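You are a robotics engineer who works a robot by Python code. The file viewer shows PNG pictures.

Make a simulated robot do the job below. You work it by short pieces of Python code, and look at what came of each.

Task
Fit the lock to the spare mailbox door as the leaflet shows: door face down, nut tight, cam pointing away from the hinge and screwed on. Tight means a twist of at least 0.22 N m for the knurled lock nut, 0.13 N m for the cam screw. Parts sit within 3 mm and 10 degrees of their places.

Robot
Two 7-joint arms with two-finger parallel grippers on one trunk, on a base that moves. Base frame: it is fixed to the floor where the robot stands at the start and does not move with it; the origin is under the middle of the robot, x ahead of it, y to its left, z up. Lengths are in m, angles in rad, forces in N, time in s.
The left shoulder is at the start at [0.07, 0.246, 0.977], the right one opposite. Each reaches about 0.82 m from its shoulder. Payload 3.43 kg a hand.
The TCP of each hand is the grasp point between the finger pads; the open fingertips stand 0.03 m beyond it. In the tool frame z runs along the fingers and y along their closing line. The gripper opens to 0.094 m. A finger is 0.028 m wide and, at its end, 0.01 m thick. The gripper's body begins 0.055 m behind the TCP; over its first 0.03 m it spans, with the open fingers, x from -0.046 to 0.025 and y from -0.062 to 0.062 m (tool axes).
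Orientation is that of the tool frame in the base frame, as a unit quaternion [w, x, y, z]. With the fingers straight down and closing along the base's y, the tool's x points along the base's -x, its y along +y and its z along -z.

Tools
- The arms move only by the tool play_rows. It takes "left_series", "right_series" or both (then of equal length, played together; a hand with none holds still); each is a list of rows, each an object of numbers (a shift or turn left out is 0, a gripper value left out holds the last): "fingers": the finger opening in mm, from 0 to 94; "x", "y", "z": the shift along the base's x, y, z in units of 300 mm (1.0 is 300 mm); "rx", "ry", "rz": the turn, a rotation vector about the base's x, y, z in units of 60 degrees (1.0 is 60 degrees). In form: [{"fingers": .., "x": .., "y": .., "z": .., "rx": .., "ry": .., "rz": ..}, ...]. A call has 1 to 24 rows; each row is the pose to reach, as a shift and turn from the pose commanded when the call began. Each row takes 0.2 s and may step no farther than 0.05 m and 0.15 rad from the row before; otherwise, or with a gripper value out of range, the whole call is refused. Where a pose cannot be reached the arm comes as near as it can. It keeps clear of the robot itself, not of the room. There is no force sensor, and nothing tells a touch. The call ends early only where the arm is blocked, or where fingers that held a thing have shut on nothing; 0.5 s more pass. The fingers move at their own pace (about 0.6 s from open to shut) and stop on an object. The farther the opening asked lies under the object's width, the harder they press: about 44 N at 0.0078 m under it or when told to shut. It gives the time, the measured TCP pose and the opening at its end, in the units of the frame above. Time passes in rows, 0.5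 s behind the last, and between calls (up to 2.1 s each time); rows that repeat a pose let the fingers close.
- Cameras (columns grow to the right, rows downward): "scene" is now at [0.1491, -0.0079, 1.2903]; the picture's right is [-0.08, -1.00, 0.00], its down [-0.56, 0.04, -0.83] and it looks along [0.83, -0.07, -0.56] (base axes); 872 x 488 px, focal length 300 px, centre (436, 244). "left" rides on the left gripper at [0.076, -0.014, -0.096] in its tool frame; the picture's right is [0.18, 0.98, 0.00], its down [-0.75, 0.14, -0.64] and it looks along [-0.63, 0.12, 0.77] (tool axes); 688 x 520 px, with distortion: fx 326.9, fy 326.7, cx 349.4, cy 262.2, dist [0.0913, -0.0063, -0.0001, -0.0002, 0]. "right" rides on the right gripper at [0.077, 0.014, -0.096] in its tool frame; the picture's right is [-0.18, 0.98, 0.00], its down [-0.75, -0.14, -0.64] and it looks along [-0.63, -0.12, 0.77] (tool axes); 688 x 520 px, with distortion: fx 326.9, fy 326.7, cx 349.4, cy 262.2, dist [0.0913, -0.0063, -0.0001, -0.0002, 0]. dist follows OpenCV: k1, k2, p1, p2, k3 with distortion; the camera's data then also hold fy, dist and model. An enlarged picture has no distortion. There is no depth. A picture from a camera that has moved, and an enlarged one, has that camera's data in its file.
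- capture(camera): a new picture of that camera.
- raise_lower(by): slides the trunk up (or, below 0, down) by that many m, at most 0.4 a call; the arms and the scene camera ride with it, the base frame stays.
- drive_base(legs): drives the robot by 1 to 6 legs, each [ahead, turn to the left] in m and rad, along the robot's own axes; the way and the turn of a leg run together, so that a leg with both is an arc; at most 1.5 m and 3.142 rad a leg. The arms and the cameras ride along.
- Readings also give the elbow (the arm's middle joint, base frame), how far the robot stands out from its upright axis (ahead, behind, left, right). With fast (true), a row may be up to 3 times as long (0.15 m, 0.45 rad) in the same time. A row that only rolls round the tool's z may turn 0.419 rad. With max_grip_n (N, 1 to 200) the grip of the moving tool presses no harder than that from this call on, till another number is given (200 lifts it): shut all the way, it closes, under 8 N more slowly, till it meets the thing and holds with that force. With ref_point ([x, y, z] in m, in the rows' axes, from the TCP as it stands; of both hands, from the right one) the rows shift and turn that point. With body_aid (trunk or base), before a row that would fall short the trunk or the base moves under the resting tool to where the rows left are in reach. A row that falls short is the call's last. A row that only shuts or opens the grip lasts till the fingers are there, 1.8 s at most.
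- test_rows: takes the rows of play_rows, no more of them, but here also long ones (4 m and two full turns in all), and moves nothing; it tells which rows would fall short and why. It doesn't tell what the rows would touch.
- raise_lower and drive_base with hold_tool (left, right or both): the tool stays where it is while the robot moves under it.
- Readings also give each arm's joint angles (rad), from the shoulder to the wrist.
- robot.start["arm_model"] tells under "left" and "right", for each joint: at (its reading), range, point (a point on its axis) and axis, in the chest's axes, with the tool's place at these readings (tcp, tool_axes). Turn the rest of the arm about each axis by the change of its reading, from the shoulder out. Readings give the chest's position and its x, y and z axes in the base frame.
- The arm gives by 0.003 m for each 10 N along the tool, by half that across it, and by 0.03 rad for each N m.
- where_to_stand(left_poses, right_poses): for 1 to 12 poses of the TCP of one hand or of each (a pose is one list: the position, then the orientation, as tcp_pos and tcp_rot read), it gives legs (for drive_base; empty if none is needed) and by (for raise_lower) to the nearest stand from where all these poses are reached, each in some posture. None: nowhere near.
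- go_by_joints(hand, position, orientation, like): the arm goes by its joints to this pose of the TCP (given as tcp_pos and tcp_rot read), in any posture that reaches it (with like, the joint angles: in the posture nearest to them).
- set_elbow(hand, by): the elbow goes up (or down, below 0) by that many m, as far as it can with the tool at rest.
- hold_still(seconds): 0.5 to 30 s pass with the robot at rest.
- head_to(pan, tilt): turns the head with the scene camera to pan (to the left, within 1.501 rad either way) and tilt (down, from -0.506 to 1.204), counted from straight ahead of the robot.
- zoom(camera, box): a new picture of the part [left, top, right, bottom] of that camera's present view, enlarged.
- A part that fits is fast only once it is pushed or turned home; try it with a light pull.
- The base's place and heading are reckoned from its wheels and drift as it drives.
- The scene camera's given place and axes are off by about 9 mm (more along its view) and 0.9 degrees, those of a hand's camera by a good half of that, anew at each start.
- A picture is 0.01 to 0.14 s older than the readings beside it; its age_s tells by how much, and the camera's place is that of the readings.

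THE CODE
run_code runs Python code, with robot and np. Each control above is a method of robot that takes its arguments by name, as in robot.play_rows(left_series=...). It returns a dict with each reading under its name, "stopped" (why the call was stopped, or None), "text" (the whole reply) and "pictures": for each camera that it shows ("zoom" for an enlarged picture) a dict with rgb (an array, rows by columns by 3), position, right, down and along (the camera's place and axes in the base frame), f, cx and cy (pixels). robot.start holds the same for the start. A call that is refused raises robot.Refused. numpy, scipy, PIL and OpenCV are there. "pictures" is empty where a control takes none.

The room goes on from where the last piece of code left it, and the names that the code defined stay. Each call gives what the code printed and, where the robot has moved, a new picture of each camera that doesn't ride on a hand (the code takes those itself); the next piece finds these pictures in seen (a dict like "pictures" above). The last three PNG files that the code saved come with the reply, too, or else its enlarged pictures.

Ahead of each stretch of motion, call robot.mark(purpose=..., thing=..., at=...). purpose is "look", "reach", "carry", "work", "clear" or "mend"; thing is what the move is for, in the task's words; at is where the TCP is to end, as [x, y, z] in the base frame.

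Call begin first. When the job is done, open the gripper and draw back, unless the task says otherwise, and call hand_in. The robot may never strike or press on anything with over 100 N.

Request:
begin()

```text
The code runs in /workdir/runs/start0.
time_s: 0.0
left_tcp_pos: [0.5293, 0.2549, 1.1709]
left_tcp_rot: [0.0, 0.0, 1.0, 0.0]
left_finger_gap: 0.094
left_joint angles: [2.69, 0.094, 0.175, 0.798, 0.778, -2.45, 1.009]
left_elbow: [0.2231, 0.2698, 1.2247]
right_tcp_pos: [0.5001, -0.1301, 1.2124]
right_tcp_rot: [0.001, -0.001, 1.0, 0.001]
right_finger_gap: 0.094
right_joint angles: [2.648, -0.08, 0.375, 0.586, 1.169, -2.861, 1.604]
right_elbow: [0.2323, -0.212, 1.2182]
trunk travel left (down, up): [-0.557, 0.283]
robot x, y, heading: [-0.0033, 0.0007, 0.002]
stands out: [0.588, 0.272, 0.324, 0.309]
chest position: [0.0004, 0.0008, 0.978]
chest axes: [[1.0, 0.0, -0.0001], [0.0, 1.0, -0.0001], [0.0001, 0.0001, 1.0]]
head pan, tilt: [-0.08, 0.592]
at 0 s; pictures: scene
```

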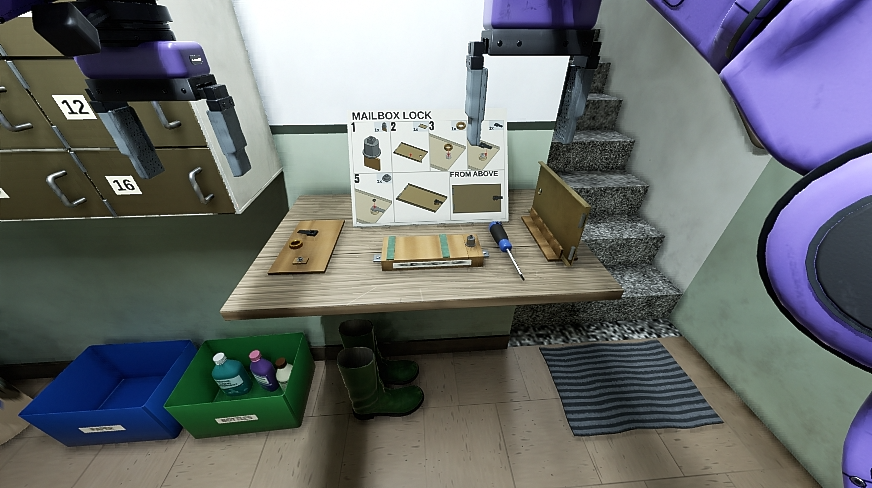

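```python
from PIL import Image
import cv2, json
def save(p,name):
    Image.fromarray(p['rgb'] if isinstance(p,dict) else p).save(name)
def zm(cam,box,name):
    r=robot.zoom(camera=cam,box=box); p=r['pictures']['zoom']; save(p,name); return p
z1=zm('scene',[345,105,515,230],'a.png')
z2=zm('scene',[255,205,400,290],'b.png')
z3=zm('scene',[440,150,610,290],'c.png')
print({k:v for k,v in z1.items() if k!='rgb'}, z1['rgb'].shape)
print(robot.start.keys())
print(robot.start['arm_model'])
```

```text
{'position': array([ 0.1491, -0.0079,  1.2903]), 'right': array([-8.050e-02, -9.968e-01,  1.000e-04]), 'down': array([-0.5567,  0.0449, -0.8295]), 'along': array([ 0.8268, -0.0668, -0.5585]), 'f': 1171.0, 'cx': 459.4, 'cy': 542.7, 'age_s': 0.045} (488, 872, 3)
dict_keys(['stopped', 'text', 'time_s', 'left_tcp_pos', 'left_tcp_rot', 'left_finger_gap', 'left_joint angles', 'left_elbow', 'right_tcp_pos', 'right_tcp_rot', 'right_finger_gap', 'right_joint angles', 'right_elbow', 'trunk travel left (down, up)', 'robot x, y, heading', 'stands out', 'chest position', 'chest axes', 'head pan, tilt', 'pictures', 'arm_model'])
{'left': {'at': [2.68868, 0.0939, 0.17418, 0.79674, 0.77842, -2.45114, 1.00863], 'range': [[-1.15192, 2.96706], [-0.40143, 2.56563], [-2.56563, 2.56563], [0.03491, 2.51327], [-2.86234, 2.86234], [-2.86234, 2.86234], [-3.00197, 3.00197]], 'point': [[0.0699, 0.177, 0.0001], [0.0699, 0.2462, 0.0001], [0.1077, 0.2544, 0.0779], [0.2224, 0.2683, 0.247], [0.3141, 0.2676, 0.3097], [0.5285, 0.2545, 0.3843], [0.5285, 0.2545, 0.3293]], 'axis': [[0.0, -1.0, -0.0001], [-0.8992, 0.0, 0.4375], [-0.4355, -0.0938, -0.8953], [0.1154, 0.9805, -0.1588], [-0.9429, 0.0578, -0.3282], [-0.7328, -0.4616, 0.5], [-0.0003, 0.0, 1.0]], 'slides': [False, False, False, False, False, False, False],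 'tcp': [0.5286, 0.2545, 0.1943], 'tool_axes': [[-1.0, 0.0, -0.0003], [0.0, 1.0, 0.0], [0.0003, 0.0, -1.0]]}, 'right': {'at': [2.64697, -0.08011, 0.37542, 0.58626, 1.17007, -2.86007, 1.60326], 'range': [[-1.15192, 2.96706], [-0.40143, 2.56563], [-2.56563, 2.56563], [0.03491, 2.51327], [-2.86234, 2.86234], [-2.86234, 2.86234], [-3.00197, 3.00197]], 'point': [[0.0699, -0.1771, 0.0001], [0.0699, -0.2463, 0.0001], [0.111, -0.2394, 0.0763], [0.2307, -0.2123, 0.2402], [0.3084, -0.1912, 0.3167], [0.4993, -0.1301, 0.4241], [0.4995, -0.1301, 0.3691]], 'axis': [[0.0, -1.0, -0.0001], [0.8802, 0.0, -0.4746], [0.4731, 0.0801, 0.8774], [-0.3581, 0.9273, 0.1085], [0.8394, 0.2689, 0.4723], [0.8668, 0.0287, -0.4979], [0.0027, -0.0003, -1.0]], 'slides': [False, False, False, False, False, False, False], 'tcp': [0.4999, -0.1301, 0.2342], 'tool_axes': [[-1.0, -0.0009, -0.0027], [-0.0009, 1.0, -0.0003], [0.0027, -0.0003, -1.0]]}}
at 0 s; pictures: a.png, b.png, c.png
```

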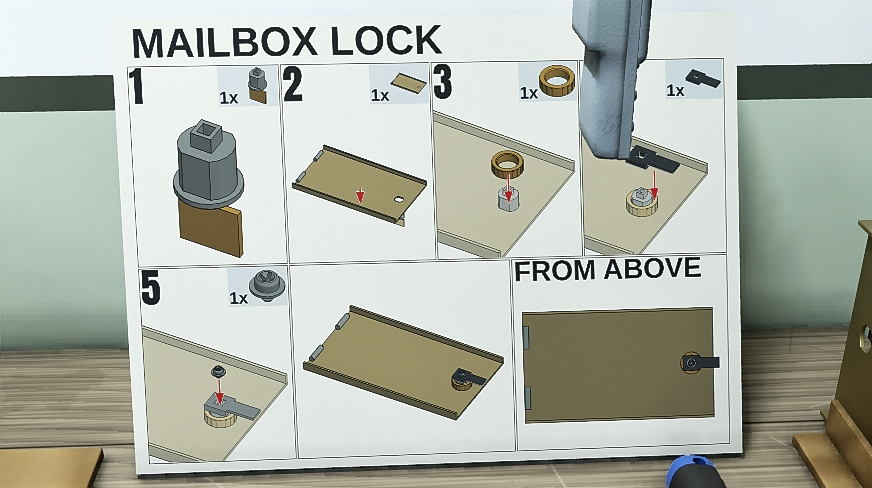

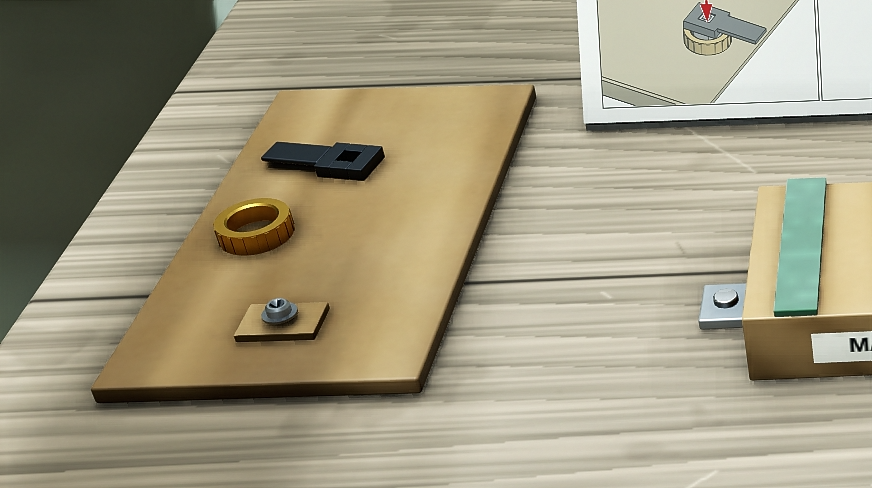

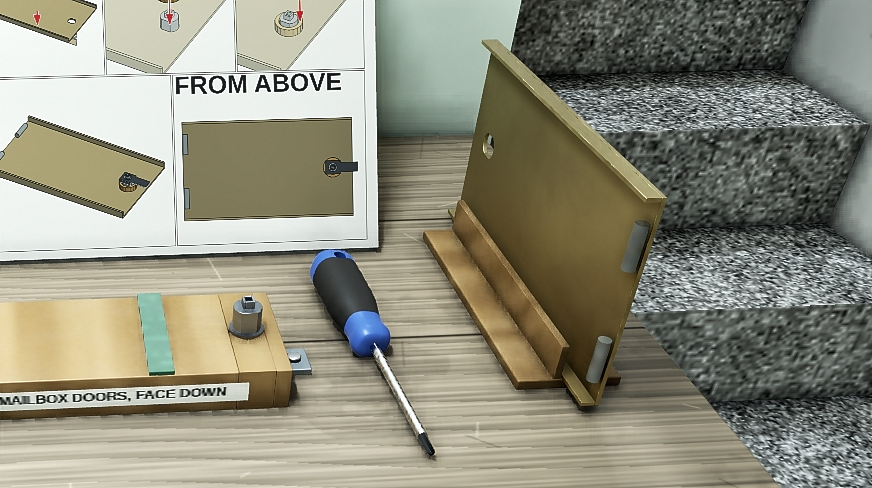

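```python
z1=zm('scene',[350,118,430,172],'a.png')
z2=zm('scene',[426,118,506,172],'b.png')
z3=zm('scene',[352,168,452,226],'c.png')
```

```text
at 0 s; pictures: a.png, b.png, c.png
```

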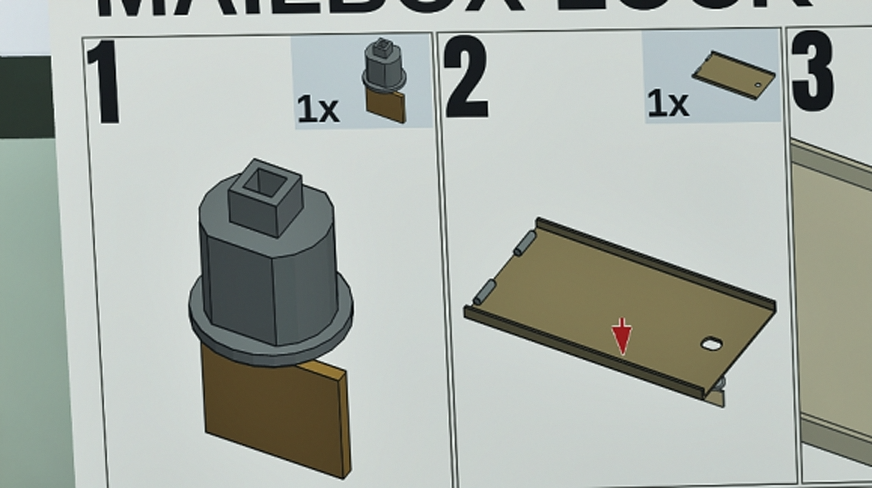

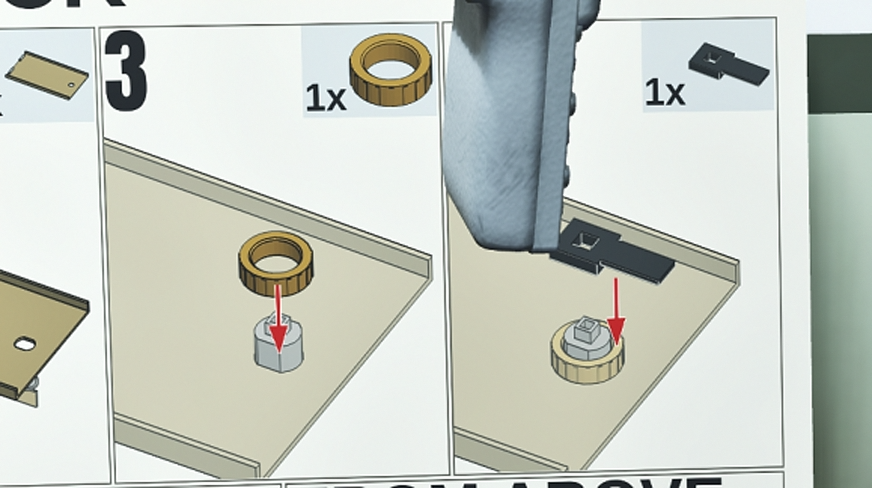

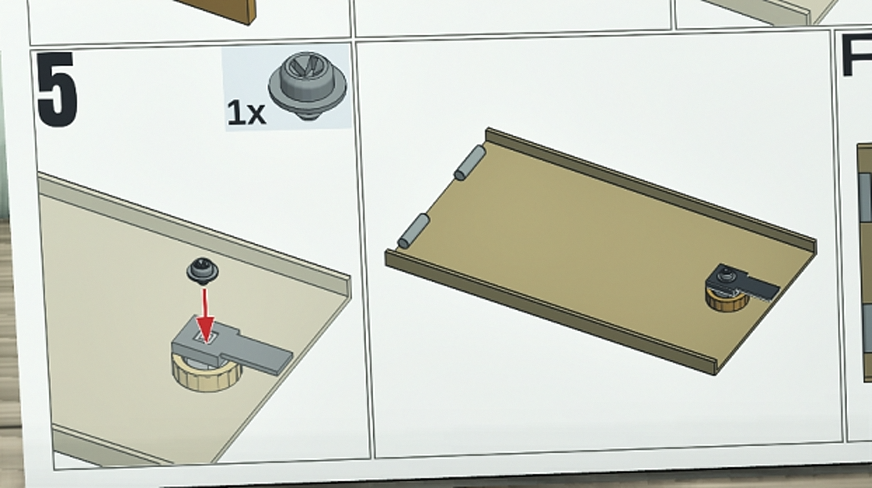

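```python
z1=zm('scene',[446,170,510,222],'a.png')
z2=zm('scene',[365,220,500,280],'b.png')
z3=zm('scene',[450,225,500,260],'c.png')
```

```text
at 0 s; pictures: a.png, b.png, c.png
```

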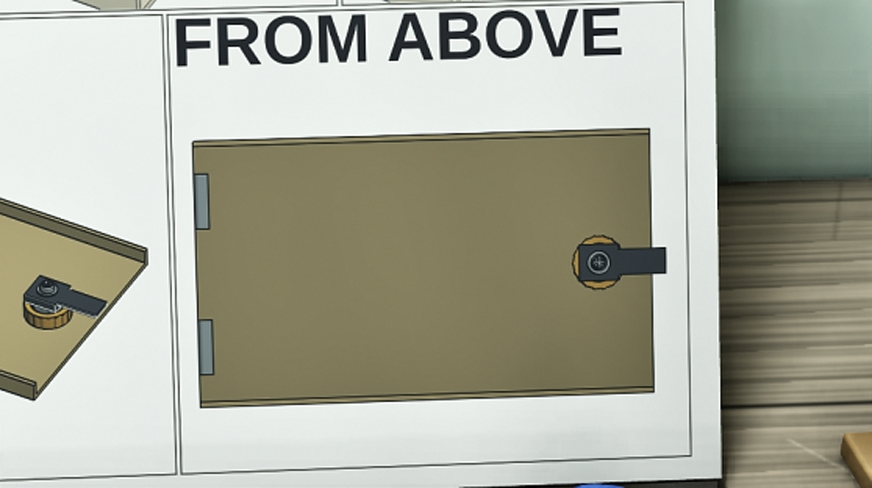

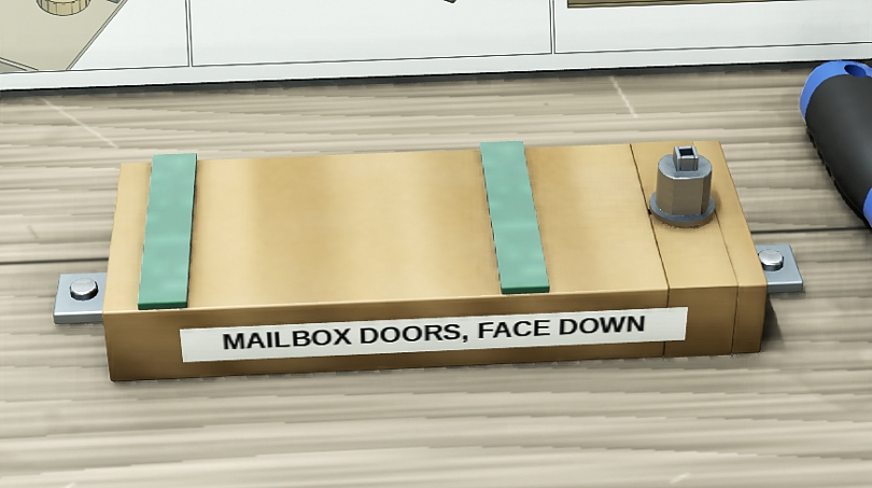

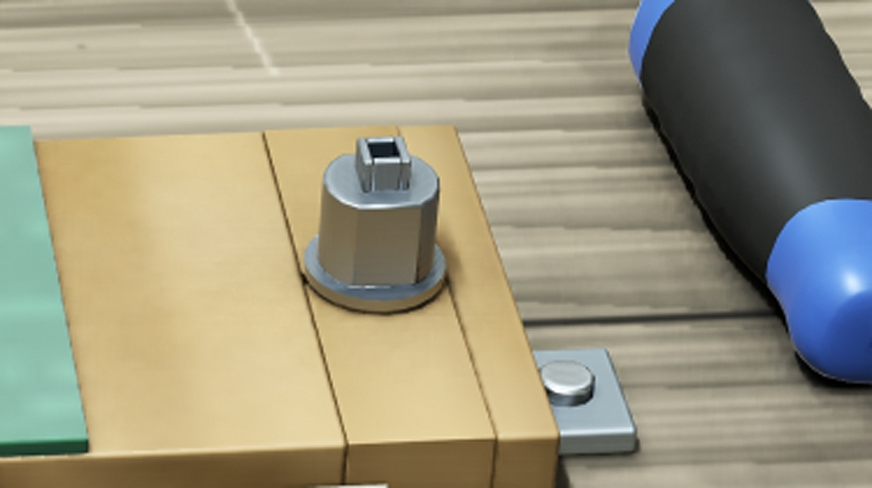

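```python
z1=zm('scene',[510,155,610,275],'a.png')
z2=zm('scene',[480,215,540,290],'b.png')
z3=zm('scene',[275,222,335,272],'c.png')
```

```text
at 0 s; pictures: a.png, b.png, c.png
```

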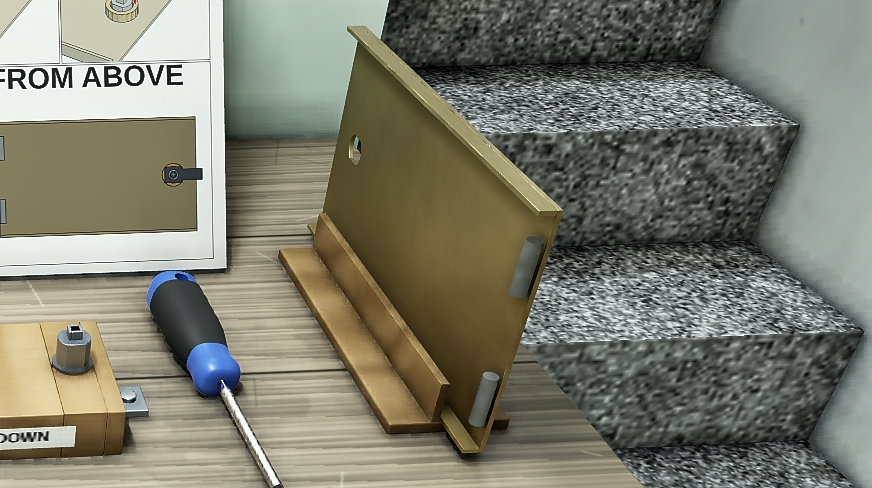

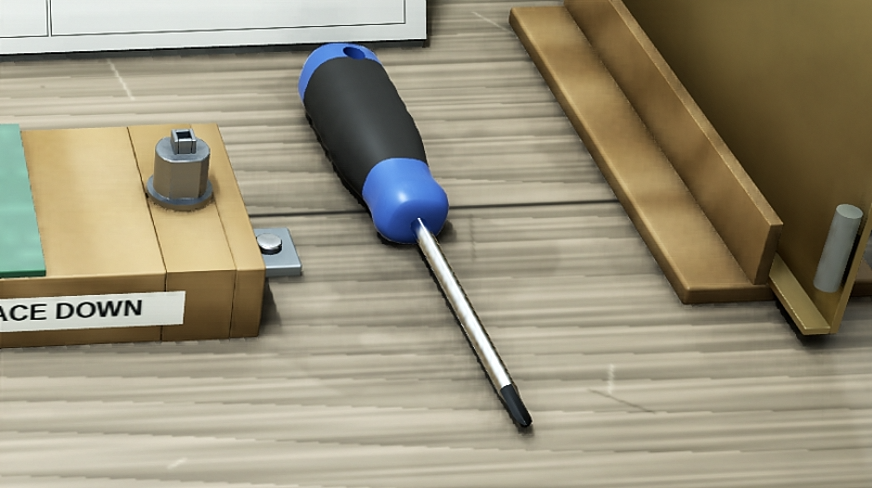

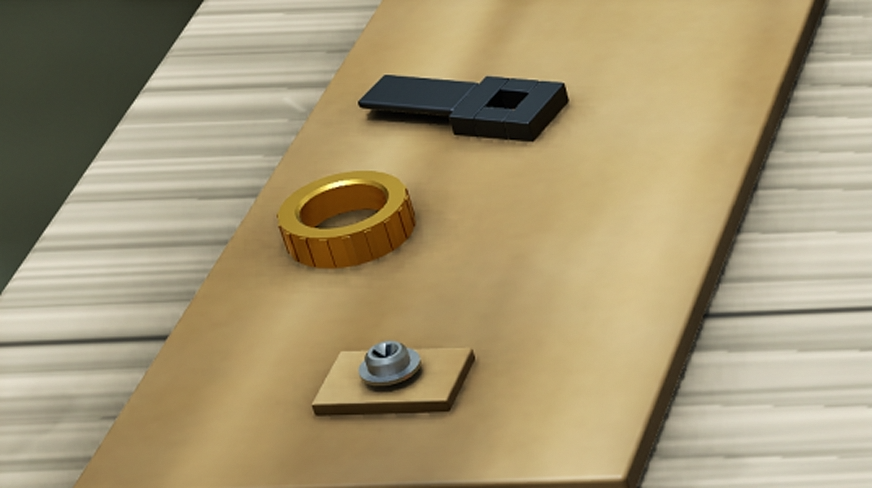

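```python
L0=robot.capture(camera='left')['pictures']['left']; save(L0,'a.png')
R0=robot.capture(camera='right')['pictures']['right']; save(R0,'b.png')
S0=robot.capture(camera='scene')['pictures']['scene']
for p in (L0,R0,S0): print({k:v for k,v in p.items() if k!='rgb'})
```

```text
{'position': array([0.4532, 0.2398, 1.2688]), 'right': array([-0.1857,  0.9826,  0.0014]), 'down': array([0.754 , 0.1416, 0.6414]), 'along': array([ 0.63  ,  0.1203, -0.7672]), 'f': 326.9, 'cx': 349.4, 'cy': 262.2, 'fy': 326.7, 'dist': array([ 0.0913, -0.0063, -0.0001, -0.0002,  0.    ]), 'model': 'radial', 'age_s': 0.037}
{'position': array([ 0.4232, -0.1147,  1.3077]), 'right': array([ 1.834e-01,  9.831e-01, -2.000e-04]), 'down': array([ 0.7528, -0.1403,  0.6432]), 'along': array([ 0.6323, -0.118 , -0.7657]), 'f': 326.9, 'cx': 349.4, 'cy': 262.2, 'fy': 326.7, 'dist': array([ 0.0913, -0.0063, -0.0001, -0.0002,  0.    ]), 'model': 'radial', 'age_s': 0.036}
{'position': array([ 0.1491, -0.0079,  1.2903]), 'right': array([-8.050e-02, -9.968e-01,  1.000e-04]), 'down': array([-0.5567,  0.0449, -0.8295]), 'along': array([ 0.8268, -0.0668, -0.5585]), 'f': 299.9, 'cx': 436.0, 'cy': 244.0, 'age_s': 0.045}
at 0 s; pictures: a.png, b.png
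```

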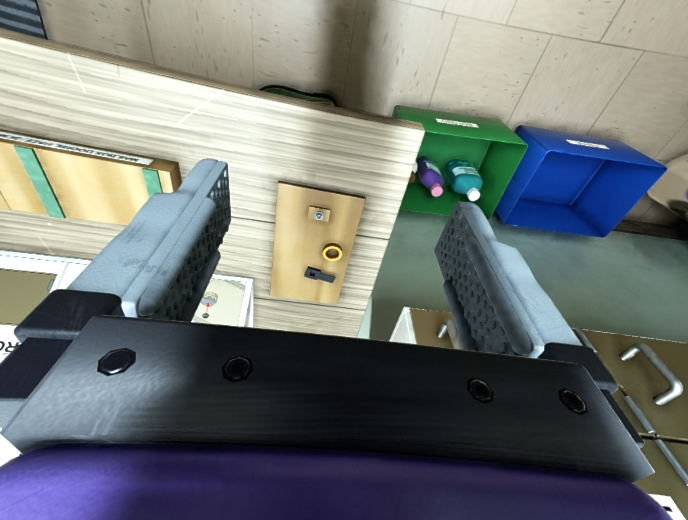

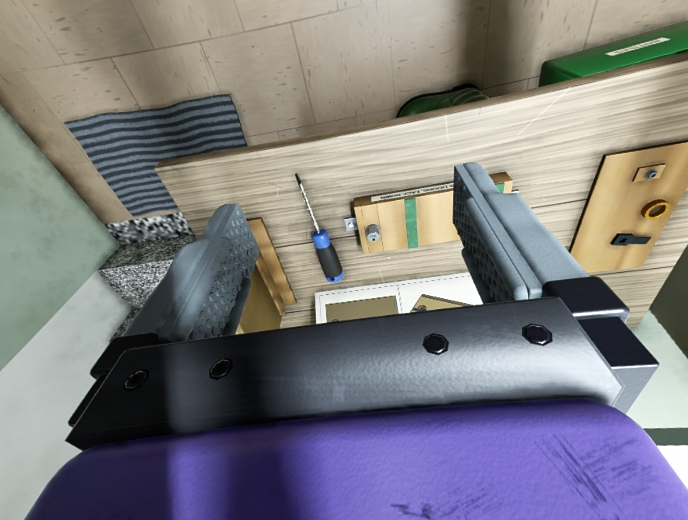

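```python
Lz1=zm('left',[255,170,385,310],'a.png')
Rz1=zm('right',[230,160,450,320],'b.png')
Rz2=zm('right',[560,130,688,290],'c.png')
for p in (Lz1,Rz1,Rz2): print({k:v for k,v in p.items() if k!='rgb'},p['rgb'].shape)
```

```text
{'position': array([0.4532, 0.2398, 1.2688]), 'right': array([-0.1857,  0.9826,  0.0014]), 'down': array([0.754 , 0.1416, 0.6414]), 'along': array([ 0.63  ,  0.1203, -0.7672]), 'f': 1212.0, 'cx': 451.6, 'cy': 339.1, 'age_s': 0.037} (516, 688, 3)
{'position': array([ 0.4232, -0.1147,  1.3077]), 'right': array([ 1.834e-01,  9.831e-01, -2.000e-04]), 'down': array([ 0.7528, -0.1403,  0.6432]), 'along': array([ 0.6323, -0.118 , -0.7657]), 'f': 1033.3, 'cx': 372.8, 'cy': 326.9, 'age_s': 0.036} (516, 688, 3)
{'position': array([ 0.4232, -0.1147,  1.3077]), 'right': array([ 1.834e-01,  9.831e-01, -2.000e-04]), 'down': array([ 0.7528, -0.1403,  0.6432]), 'along': array([ 0.6323, -0.118 , -0.7657]), 'f': 1100.6, 'cx': -437.9, 'cy': 425.4, 'age_s': 0.036} (516, 688, 3)
at 0 s; pictures: a.png, b.png, c.png
```

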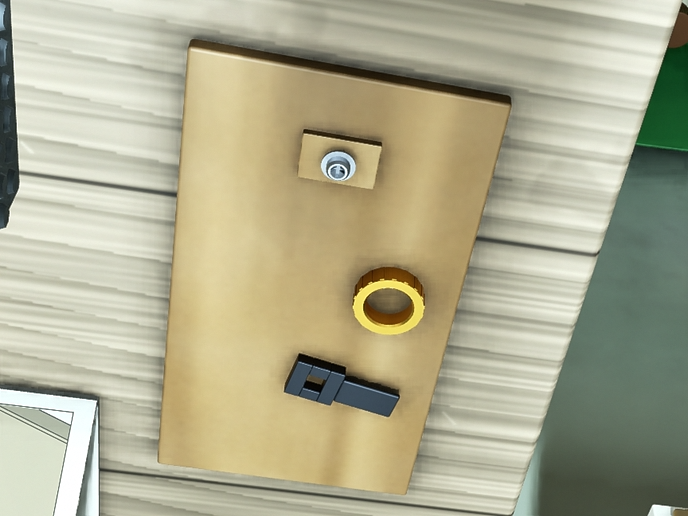

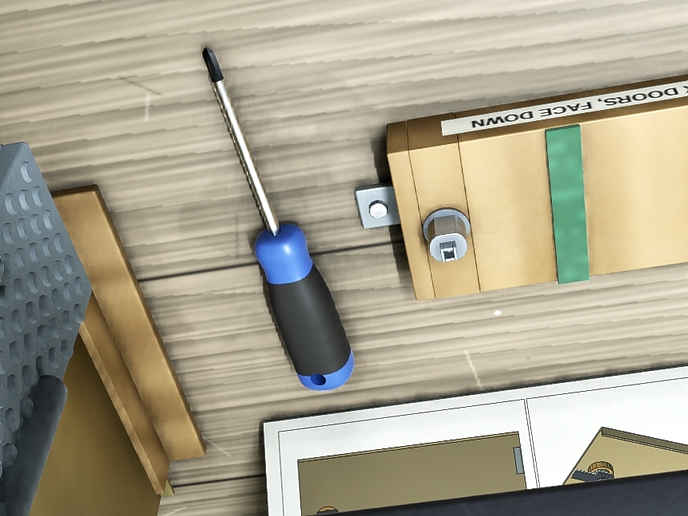

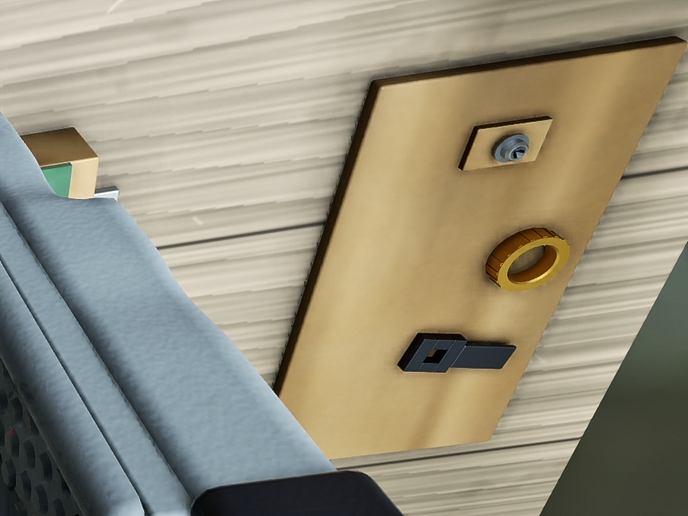

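```python
from scipy.spatial.transform import Rotation as Rot
from scipy.optimize import least_squares
np.set_printoptions(precision=4,suppress=True,linewidth=150)
Sz_tray=zm('scene',[255,205,400,290],'x.png')
Sz_parts=zm('scene',[275,222,335,272],'x.png')
Sz_jig=zm('scene',[365,220,500,280],'x.png')
Sz_door=zm('scene',[510,155,610,275],'x.png')
Sz_sd=zm('scene',[480,215,540,290],'x.png')
Sz_lock=zm('scene',[450,225,500,260],'x.png')
import os; os.remove('x.png')
def camR(p): return np.array([p['right'],p['down'],p['along']]).T
def ortho(R):
    U,_,Vt=np.linalg.svd(R); return U@Vt
def norm_pt(p,u,v):
    if 'dist' in p:
        K=np.array([[p['f'],0,p['cx']],[0,p['fy'],p['cy']],[0,0,1]])
        q=cv2.undistortPoints(np.array([[[u,v]]],float),K,np.array(p['dist']))[0,0]
        return np.array([q[0],q[1],1])
    return np.array([(u-p['cx'])/p['f'],(v-p['cy'])/p['f'],1])
def ray(p,u,v):
    d=ortho(camR(p))@norm_pt(p,u,v); return np.array(p['position']),d/np.linalg.norm(d)
def tri(obs):
    A=np.zeros((3,3));b=np.zeros(3);rs=[]
    for p,u,v in obs:
        o,d=ray(p,u,v);M=np.eye(3)-np.outer(d,d);A+=M;b+=M@o;rs.append((o,M))
    X=np.linalg.solve(A,b)
    return X,np.array([np.linalg.norm(M@(X-o)) for o,M in rs])
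def onz(p,u,v,z):
    o,d=ray(p,u,v);return o+d*(z-o[2])/d[2]
F={
'tray_near_right':[(Sz_tray,419,379),(Lz1,190,47),(Rz2,378,87)],
'tray_near_left':[(Sz_tray,91,389),(Lz1,511,105),(Rz2,688,41)],
'tray_far_left':[(Sz_tray,277,90),(Lz1,406,494),(Rz2,490,441)],
'tray_far_right':[(Sz_tray,535,85),(Lz1,159,462)],
'screw':[(Sz_parts,385,349),(Lz1,338,171),(Rz2,518,152)],
'nut':[(Sz_parts,343,203),(Lz1,388.5,306),(Rz2,533,264)],
'camhole':[(Sz_parts,508,99),(Lz1,314,383),(Rz2,436,356)],
'lock':[(Sz_lock,382,149),(Rz1,449,254)],
'sdtip':[(Sz_sd,527,425),(Rz1,205,48)],
'bolt':[(Sz_lock,566,377),(Rz1,378,210)],
'jig_near_right':[(Sz_lock,558,436),(Rz1,388,153)],
'jig_far_right':[(Sz_lock,455,127),(Rz1,417,300)],
'green_near_right':[(Sz_jig,549,288),(Rz1,546,129)],
'green_far_right':[(Sz_jig,522,141),(Rz1,558,284)],
'rack_near':[(Sz_sd,686,289),(Rz1,96,191)],
'rack_far':[(Sz_sd,510,9),(Rz1,204,456)],
}
for k,o in F.items(): print(k,*tri(o))
```

```text
tray_near_right [0.6639 0.1849 0.8785] [0.0076 0.0038 0.007 ]
tray_near_left [0.665  0.3011 0.8799] [0.0092 0.0039 0.0083]
tray_far_left [0.8756 0.2952 0.8828] [0.0114 0.0067 0.0088]
tray_far_right [0.8597 0.1811 0.8951] [0.006 0.006]
screw [0.6974 0.2422 0.8912] [0.0088 0.0043 0.0079]
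nut [0.7579 0.2697 0.8905] [0.0097 0.0052 0.0083]
camhole [0.8071 0.2447 0.8881] [0.0096 0.0055 0.0078]
lock [ 0.692  -0.1297  0.9406] [0.0013 0.0013]
sdtip [ 0.6025 -0.2242  0.8847] [0.0016 0.0016]
bolt [ 0.6934 -0.1623  0.8946] [0.0003 0.0003]
jig_near_right [ 0.6529 -0.1506  0.913 ] [0.0003 0.0003]
jig_far_right [ 0.7317 -0.15    0.9191] [0.0007 0.0007]
green_near_right [ 0.6539 -0.0802  0.9142] [0.002 0.002]
green_far_right [ 0.7354 -0.0808  0.9194] [0.0028 0.0028]
rack_near [ 0.6594 -0.2955  0.8914] [0.0031 0.0031]
rack_far [ 0.8307 -0.2893  0.9063] [0.0012 0.0012]
at 0 s; pictures: 023_zoom.png, 024_zoom.png, 025_zoom.png
```

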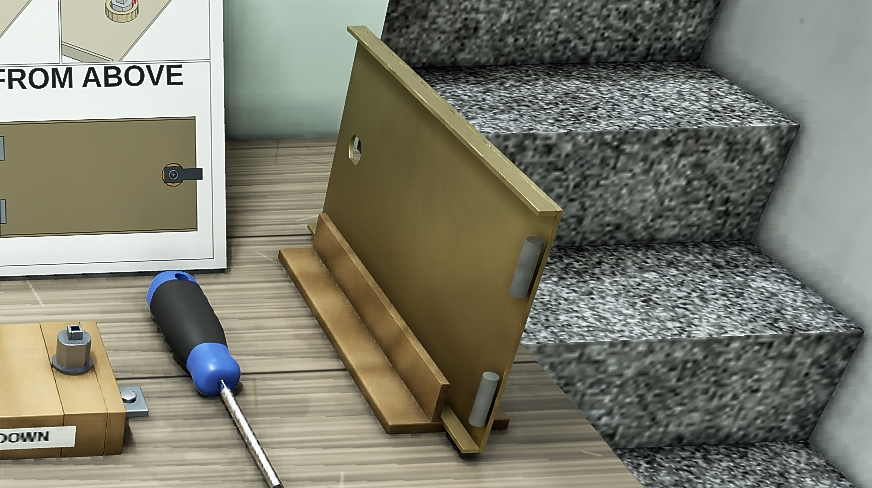

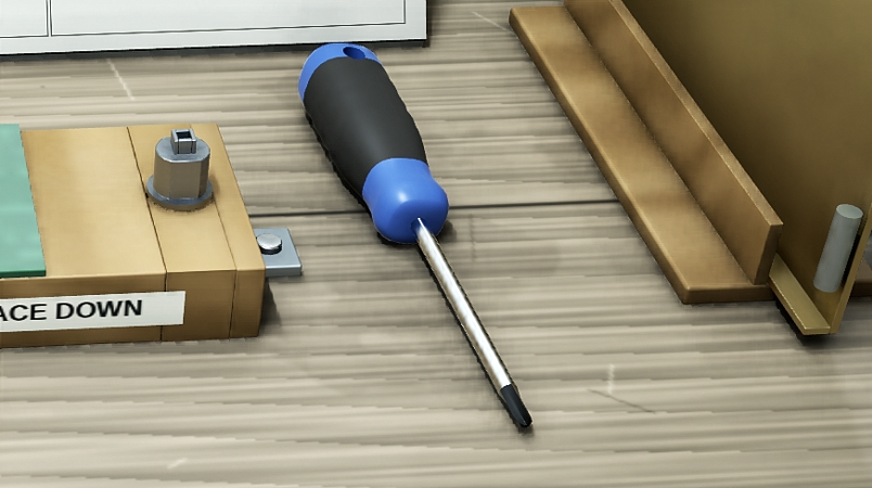

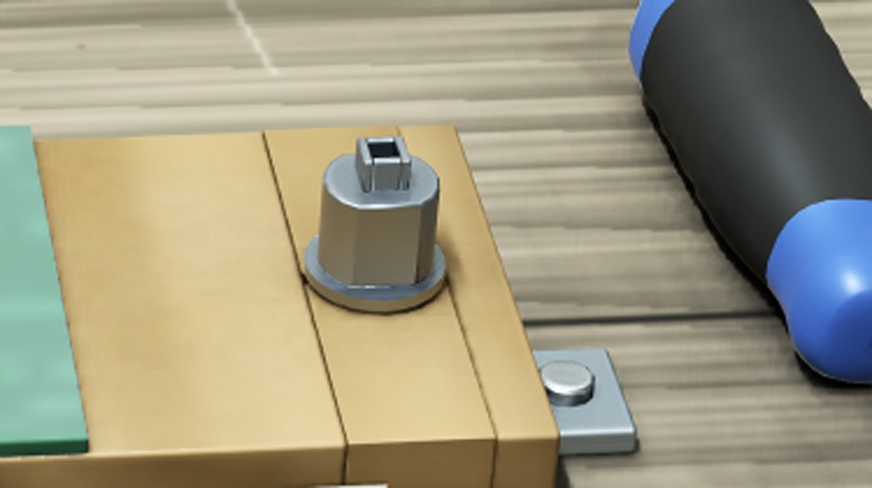

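```python
Sz_rg=zm('scene',[440,0,640,155],'a.png')
Sz_lg=zm('scene',[40,20,280,190],'b.png')
Sz_tab=zm('scene',[205,180,635,335],'c.png')
print(robot.start['text'])
print(robot.start['left_tcp_pos'],robot.start['left_tcp_rot'],robot.start['left_joint angles'])
```

```text
time_s: 0.0
left_tcp_pos: [0.5293, 0.2549, 1.1709]
left_tcp_rot: [0.0, 0.0, 1.0, 0.0]
left_finger_gap: 0.094
left_joint angles: [2.69, 0.094, 0.175, 0.798, 0.778, -2.45, 1.009]
left_elbow: [0.2231, 0.2698, 1.2247]
right_tcp_pos: [0.5001, -0.1301, 1.2124]
right_tcp_rot: [0.001, -0.001, 1.0, 0.001]
right_finger_gap: 0.094
right_joint angles: [2.648, -0.08, 0.375, 0.586, 1.169, -2.861, 1.604]
right_elbow: [0.2323, -0.212, 1.2182]
trunk travel left (down, up): [-0.557, 0.283]
robot x, y, heading: [-0.0033, 0.0007, 0.002]
stands out: [0.588, 0.272, 0.324, 0.309]
chest position: [0.0004, 0.0008, 0.978]
chest axes: [[1.0, 0.0, -0.0001], [0.0, 1.0, -0.0001], [0.0001, 0.0001, 1.0]]
head pan, tilt: [-0.08, 0.592]
[0.5293, 0.2549, 1.1709] [0.0, 0.0, 1.0, 0.0] [2.69, 0.094, 0.175, 0.798, 0.778, -2.45, 1.009]
at 0 s; pictures: a.png, b.png, c.png
```

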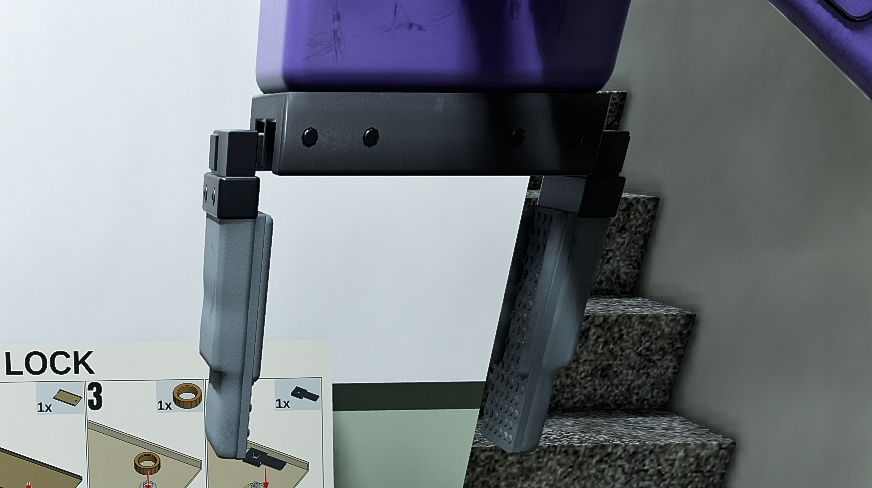

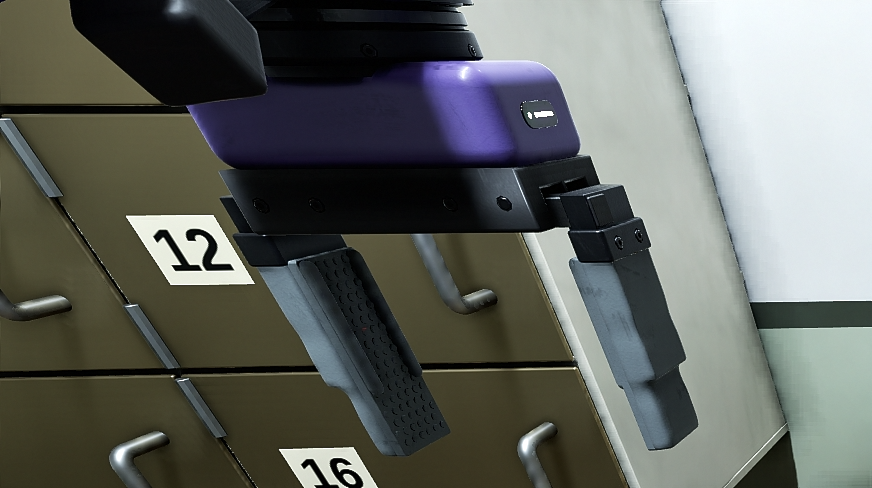

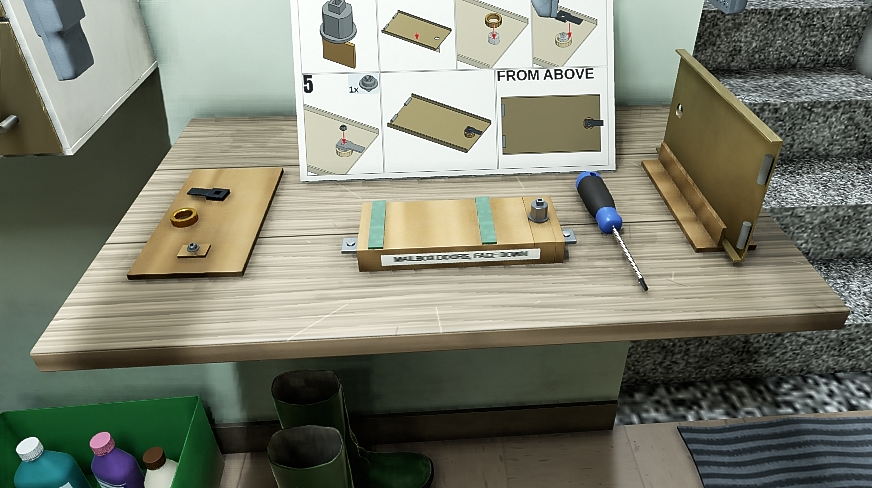

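```python
Sz_rt=zm('scene',[455,95,595,155],'a.png')
Sz_lt=zm('scene',[115,130,260,190],'b.png')
Rz_f=zm('right',[130,130,570,400],'c.png')
```

```text
at 0 s; pictures: a.png, b.png, c.png
```

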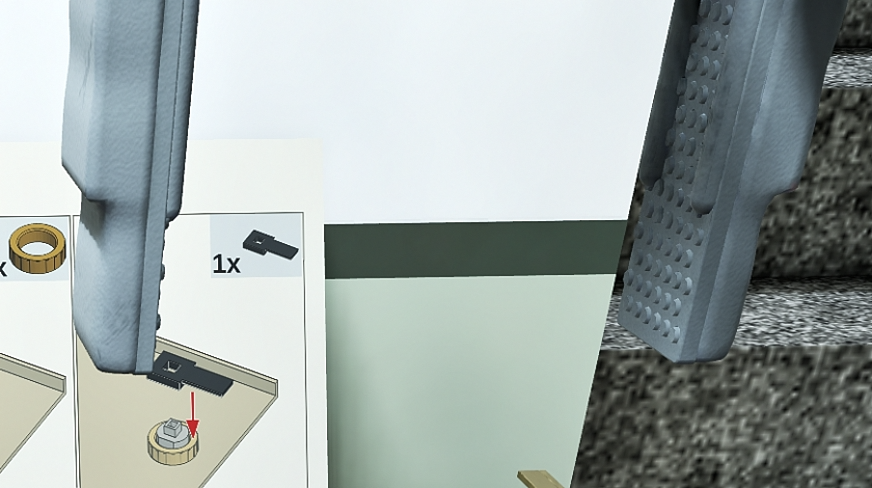

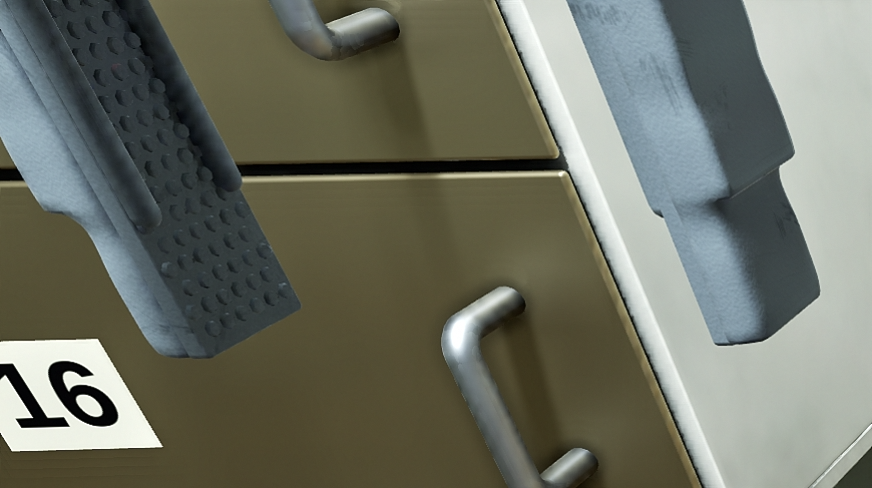

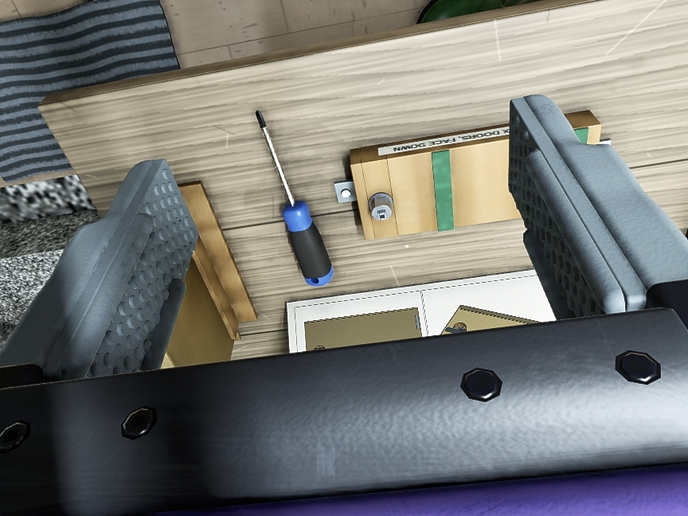

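```python
Lz_f=zm('left',[110,130,570,400],'a.png')
Lz_f1=zm('left',[140,145,260,245],'b.png')
Lz_f2=zm('left',[420,190,540,290],'c.png')
```

```text
at 0 s; pictures: a.png, b.png, c.png
```

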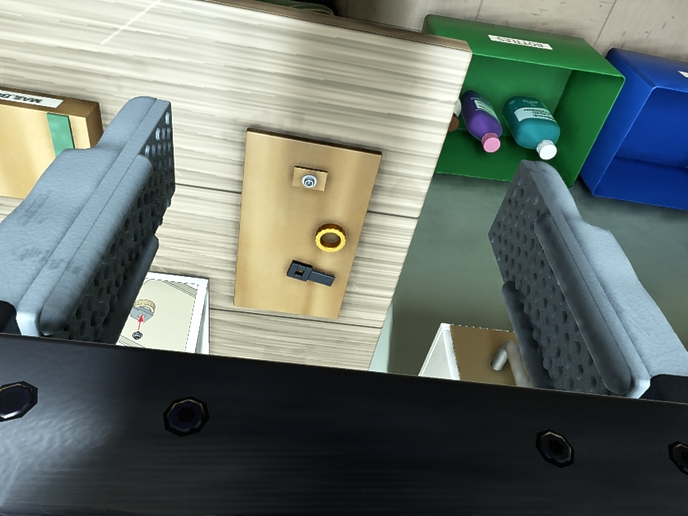

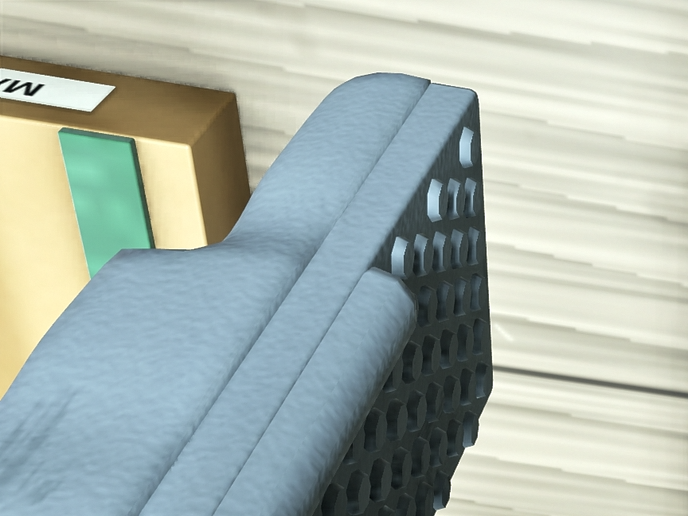

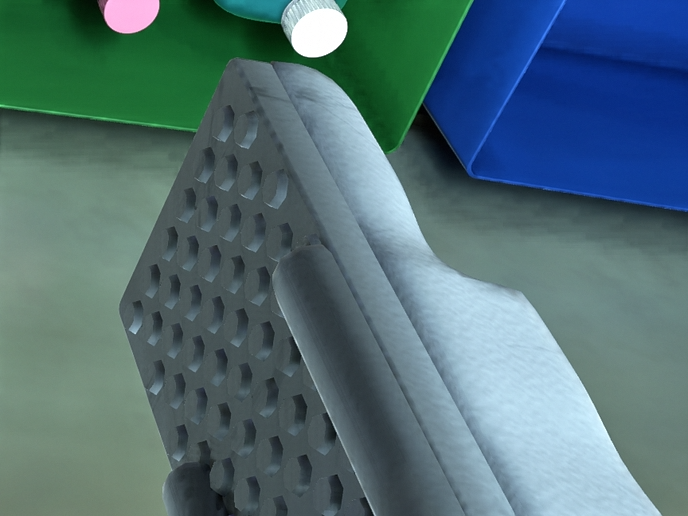

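```python
Rz_f1=zm('right',[180,190,300,290],'a.png')
Rz_f2=zm('right',[420,150,540,250],'b.png')
def zq(cam,u,v,w):
    h=w*(488/872 if cam=='scene' else 0.75)
    return robot.zoom(camera=cam,box=[int(round(u-w/2)),int(round(v-h/2)),int(round(u+w/2)),int(round(v+h/2))])['pictures']['zoom']
def crop(p,u,v,r=40,s=4,grid=10,gamma=1.0):
    im=p['rgb'] if isinstance(p,dict) else p
    u0=int(round(u))-r;v0=int(round(v))-r
    M=np.array([[s,0,-u0*s+(s-1)/2],[0,s,-v0*s+(s-1)/2]],float)
    c=cv2.warpAffine(im,M,(2*r*s,2*r*s),flags=cv2.INTER_CUBIC)
    if gamma!=1: c=(255*(c/255.)**gamma).astype(np.uint8)
    c=np.ascontiguousarray(c)
    for k in range(2*r):
        if (u0+k)%grid==0:
            x=int(k*s+(s-1)/2);cv2.line(c,(x,0),(x,6),(255,0,0),1);cv2.line(c,(x,2*r*s-6),(x,2*r*s),(255,0,0),1)
            if (u0+k)%(2*grid)==0: cv2.putText(c,str(u0+k),(x-12,17),cv2.FONT_HERSHEY_SIMPLEX,0.38,(255,0,0),1)
        if (v0+k)%grid==0:
            y=int(k*s+(s-1)/2);cv2.line(c,(0,y),(6,y),(255,0,0),1);cv2.line(c,(2*r*s-6,y),(2*r*s,y),(255,0,0),1)
            if (v0+k)%(2*grid)==0: cv2.putText(c,str(v0+k),(8,y+4),cv2.FONT_HERSHEY_SIMPLEX,0.38,(255,0,0),1)
    x=int(round((u-u0)*s+(s-1)/2));y=int(round((v-v0)*s+(s-1)/2))
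    cv2.circle(c,(x,y),2,(255,0,255),-1)
    return c
def sheet(cs,n=4):
    while len(cs)%n: cs=cs+[np.zeros_like(cs[0])]
    return np.vstack([np.hstack(cs[i:i+n]) for i in range(0,len(cs),n)])
Sz_rs=zm('scene',[475,25,605,65],'x.png');Sz_ls=zm('scene',[75,65,215,110],'x.png');os.remove('x.png')
g=lambda a:(255*(a/255.)**0.5).astype(np.uint8)
save(np.vstack([g(Sz_rs['rgb']),g(Sz_ls['rgb'])]),'c.png')
```

```text
at 0 s; pictures: a.png, b.png, c.png
```

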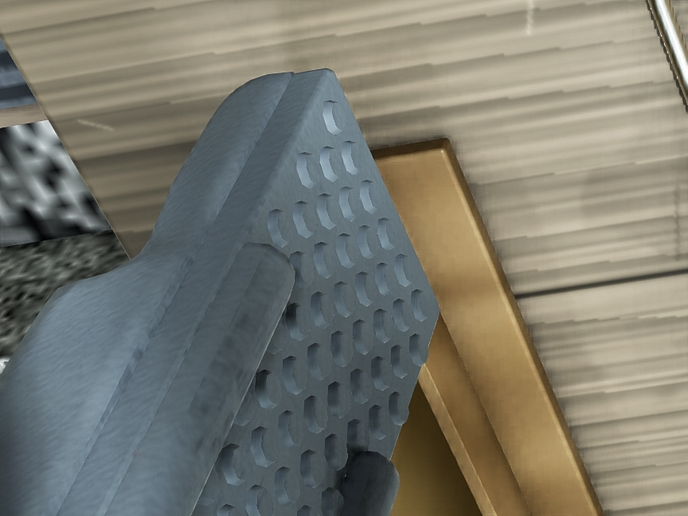

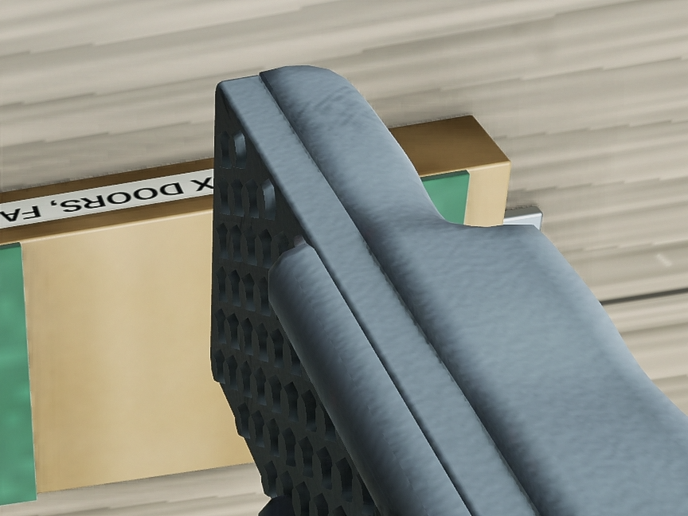

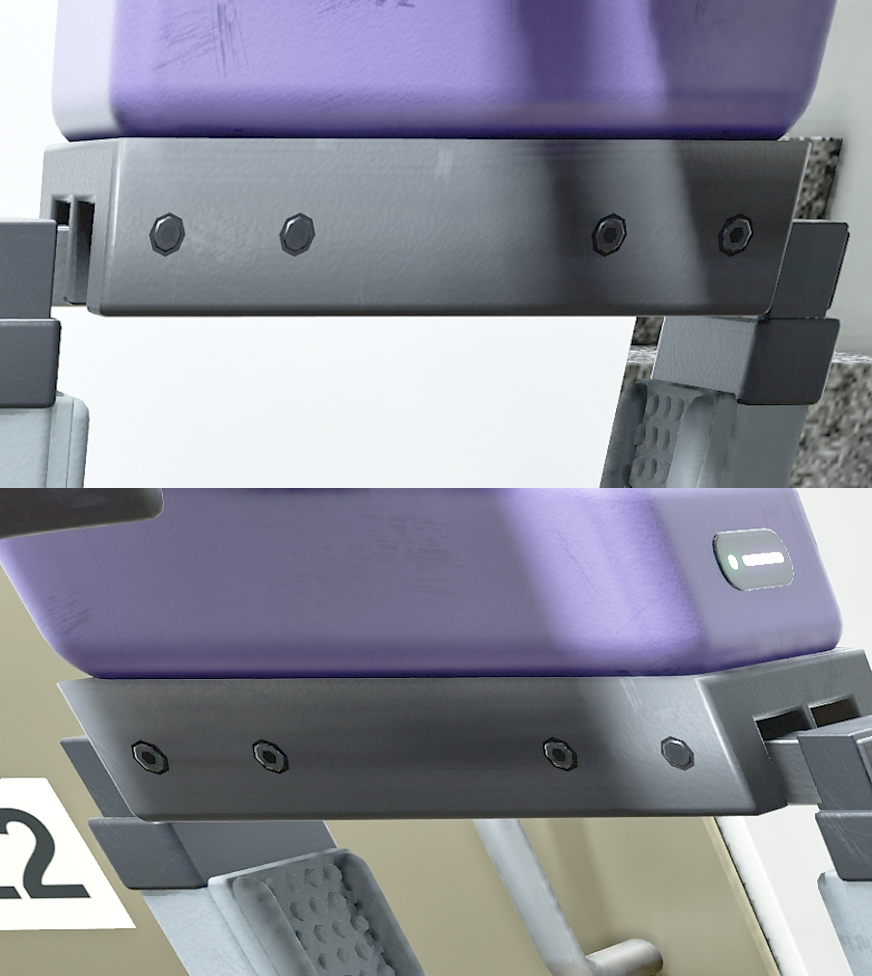

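```python
r=robot.capture(camera='left'); print(r['text']); print(r.keys())
print(os.listdir('.'))
Lz_s=robot.zoom(camera='left',box=[70,300,620,460])['pictures']['zoom']
Rz_s=robot.zoom(camera='right',box=[90,280,600,440])['pictures']['zoom']
save(g(Lz_s['rgb']),'a.png');save(g(Rz_s['rgb']),'b.png')
```

```text
taken
dict_keys(['stopped', 'text', 'taken', 'pictures'])
['now.json', '.link', '.new', 'a.png', '.mark', 'c.png', '.shown', 'printed.txt', 'pics', 'b.png']
at 0 s; pictures: a.png, b.png
```

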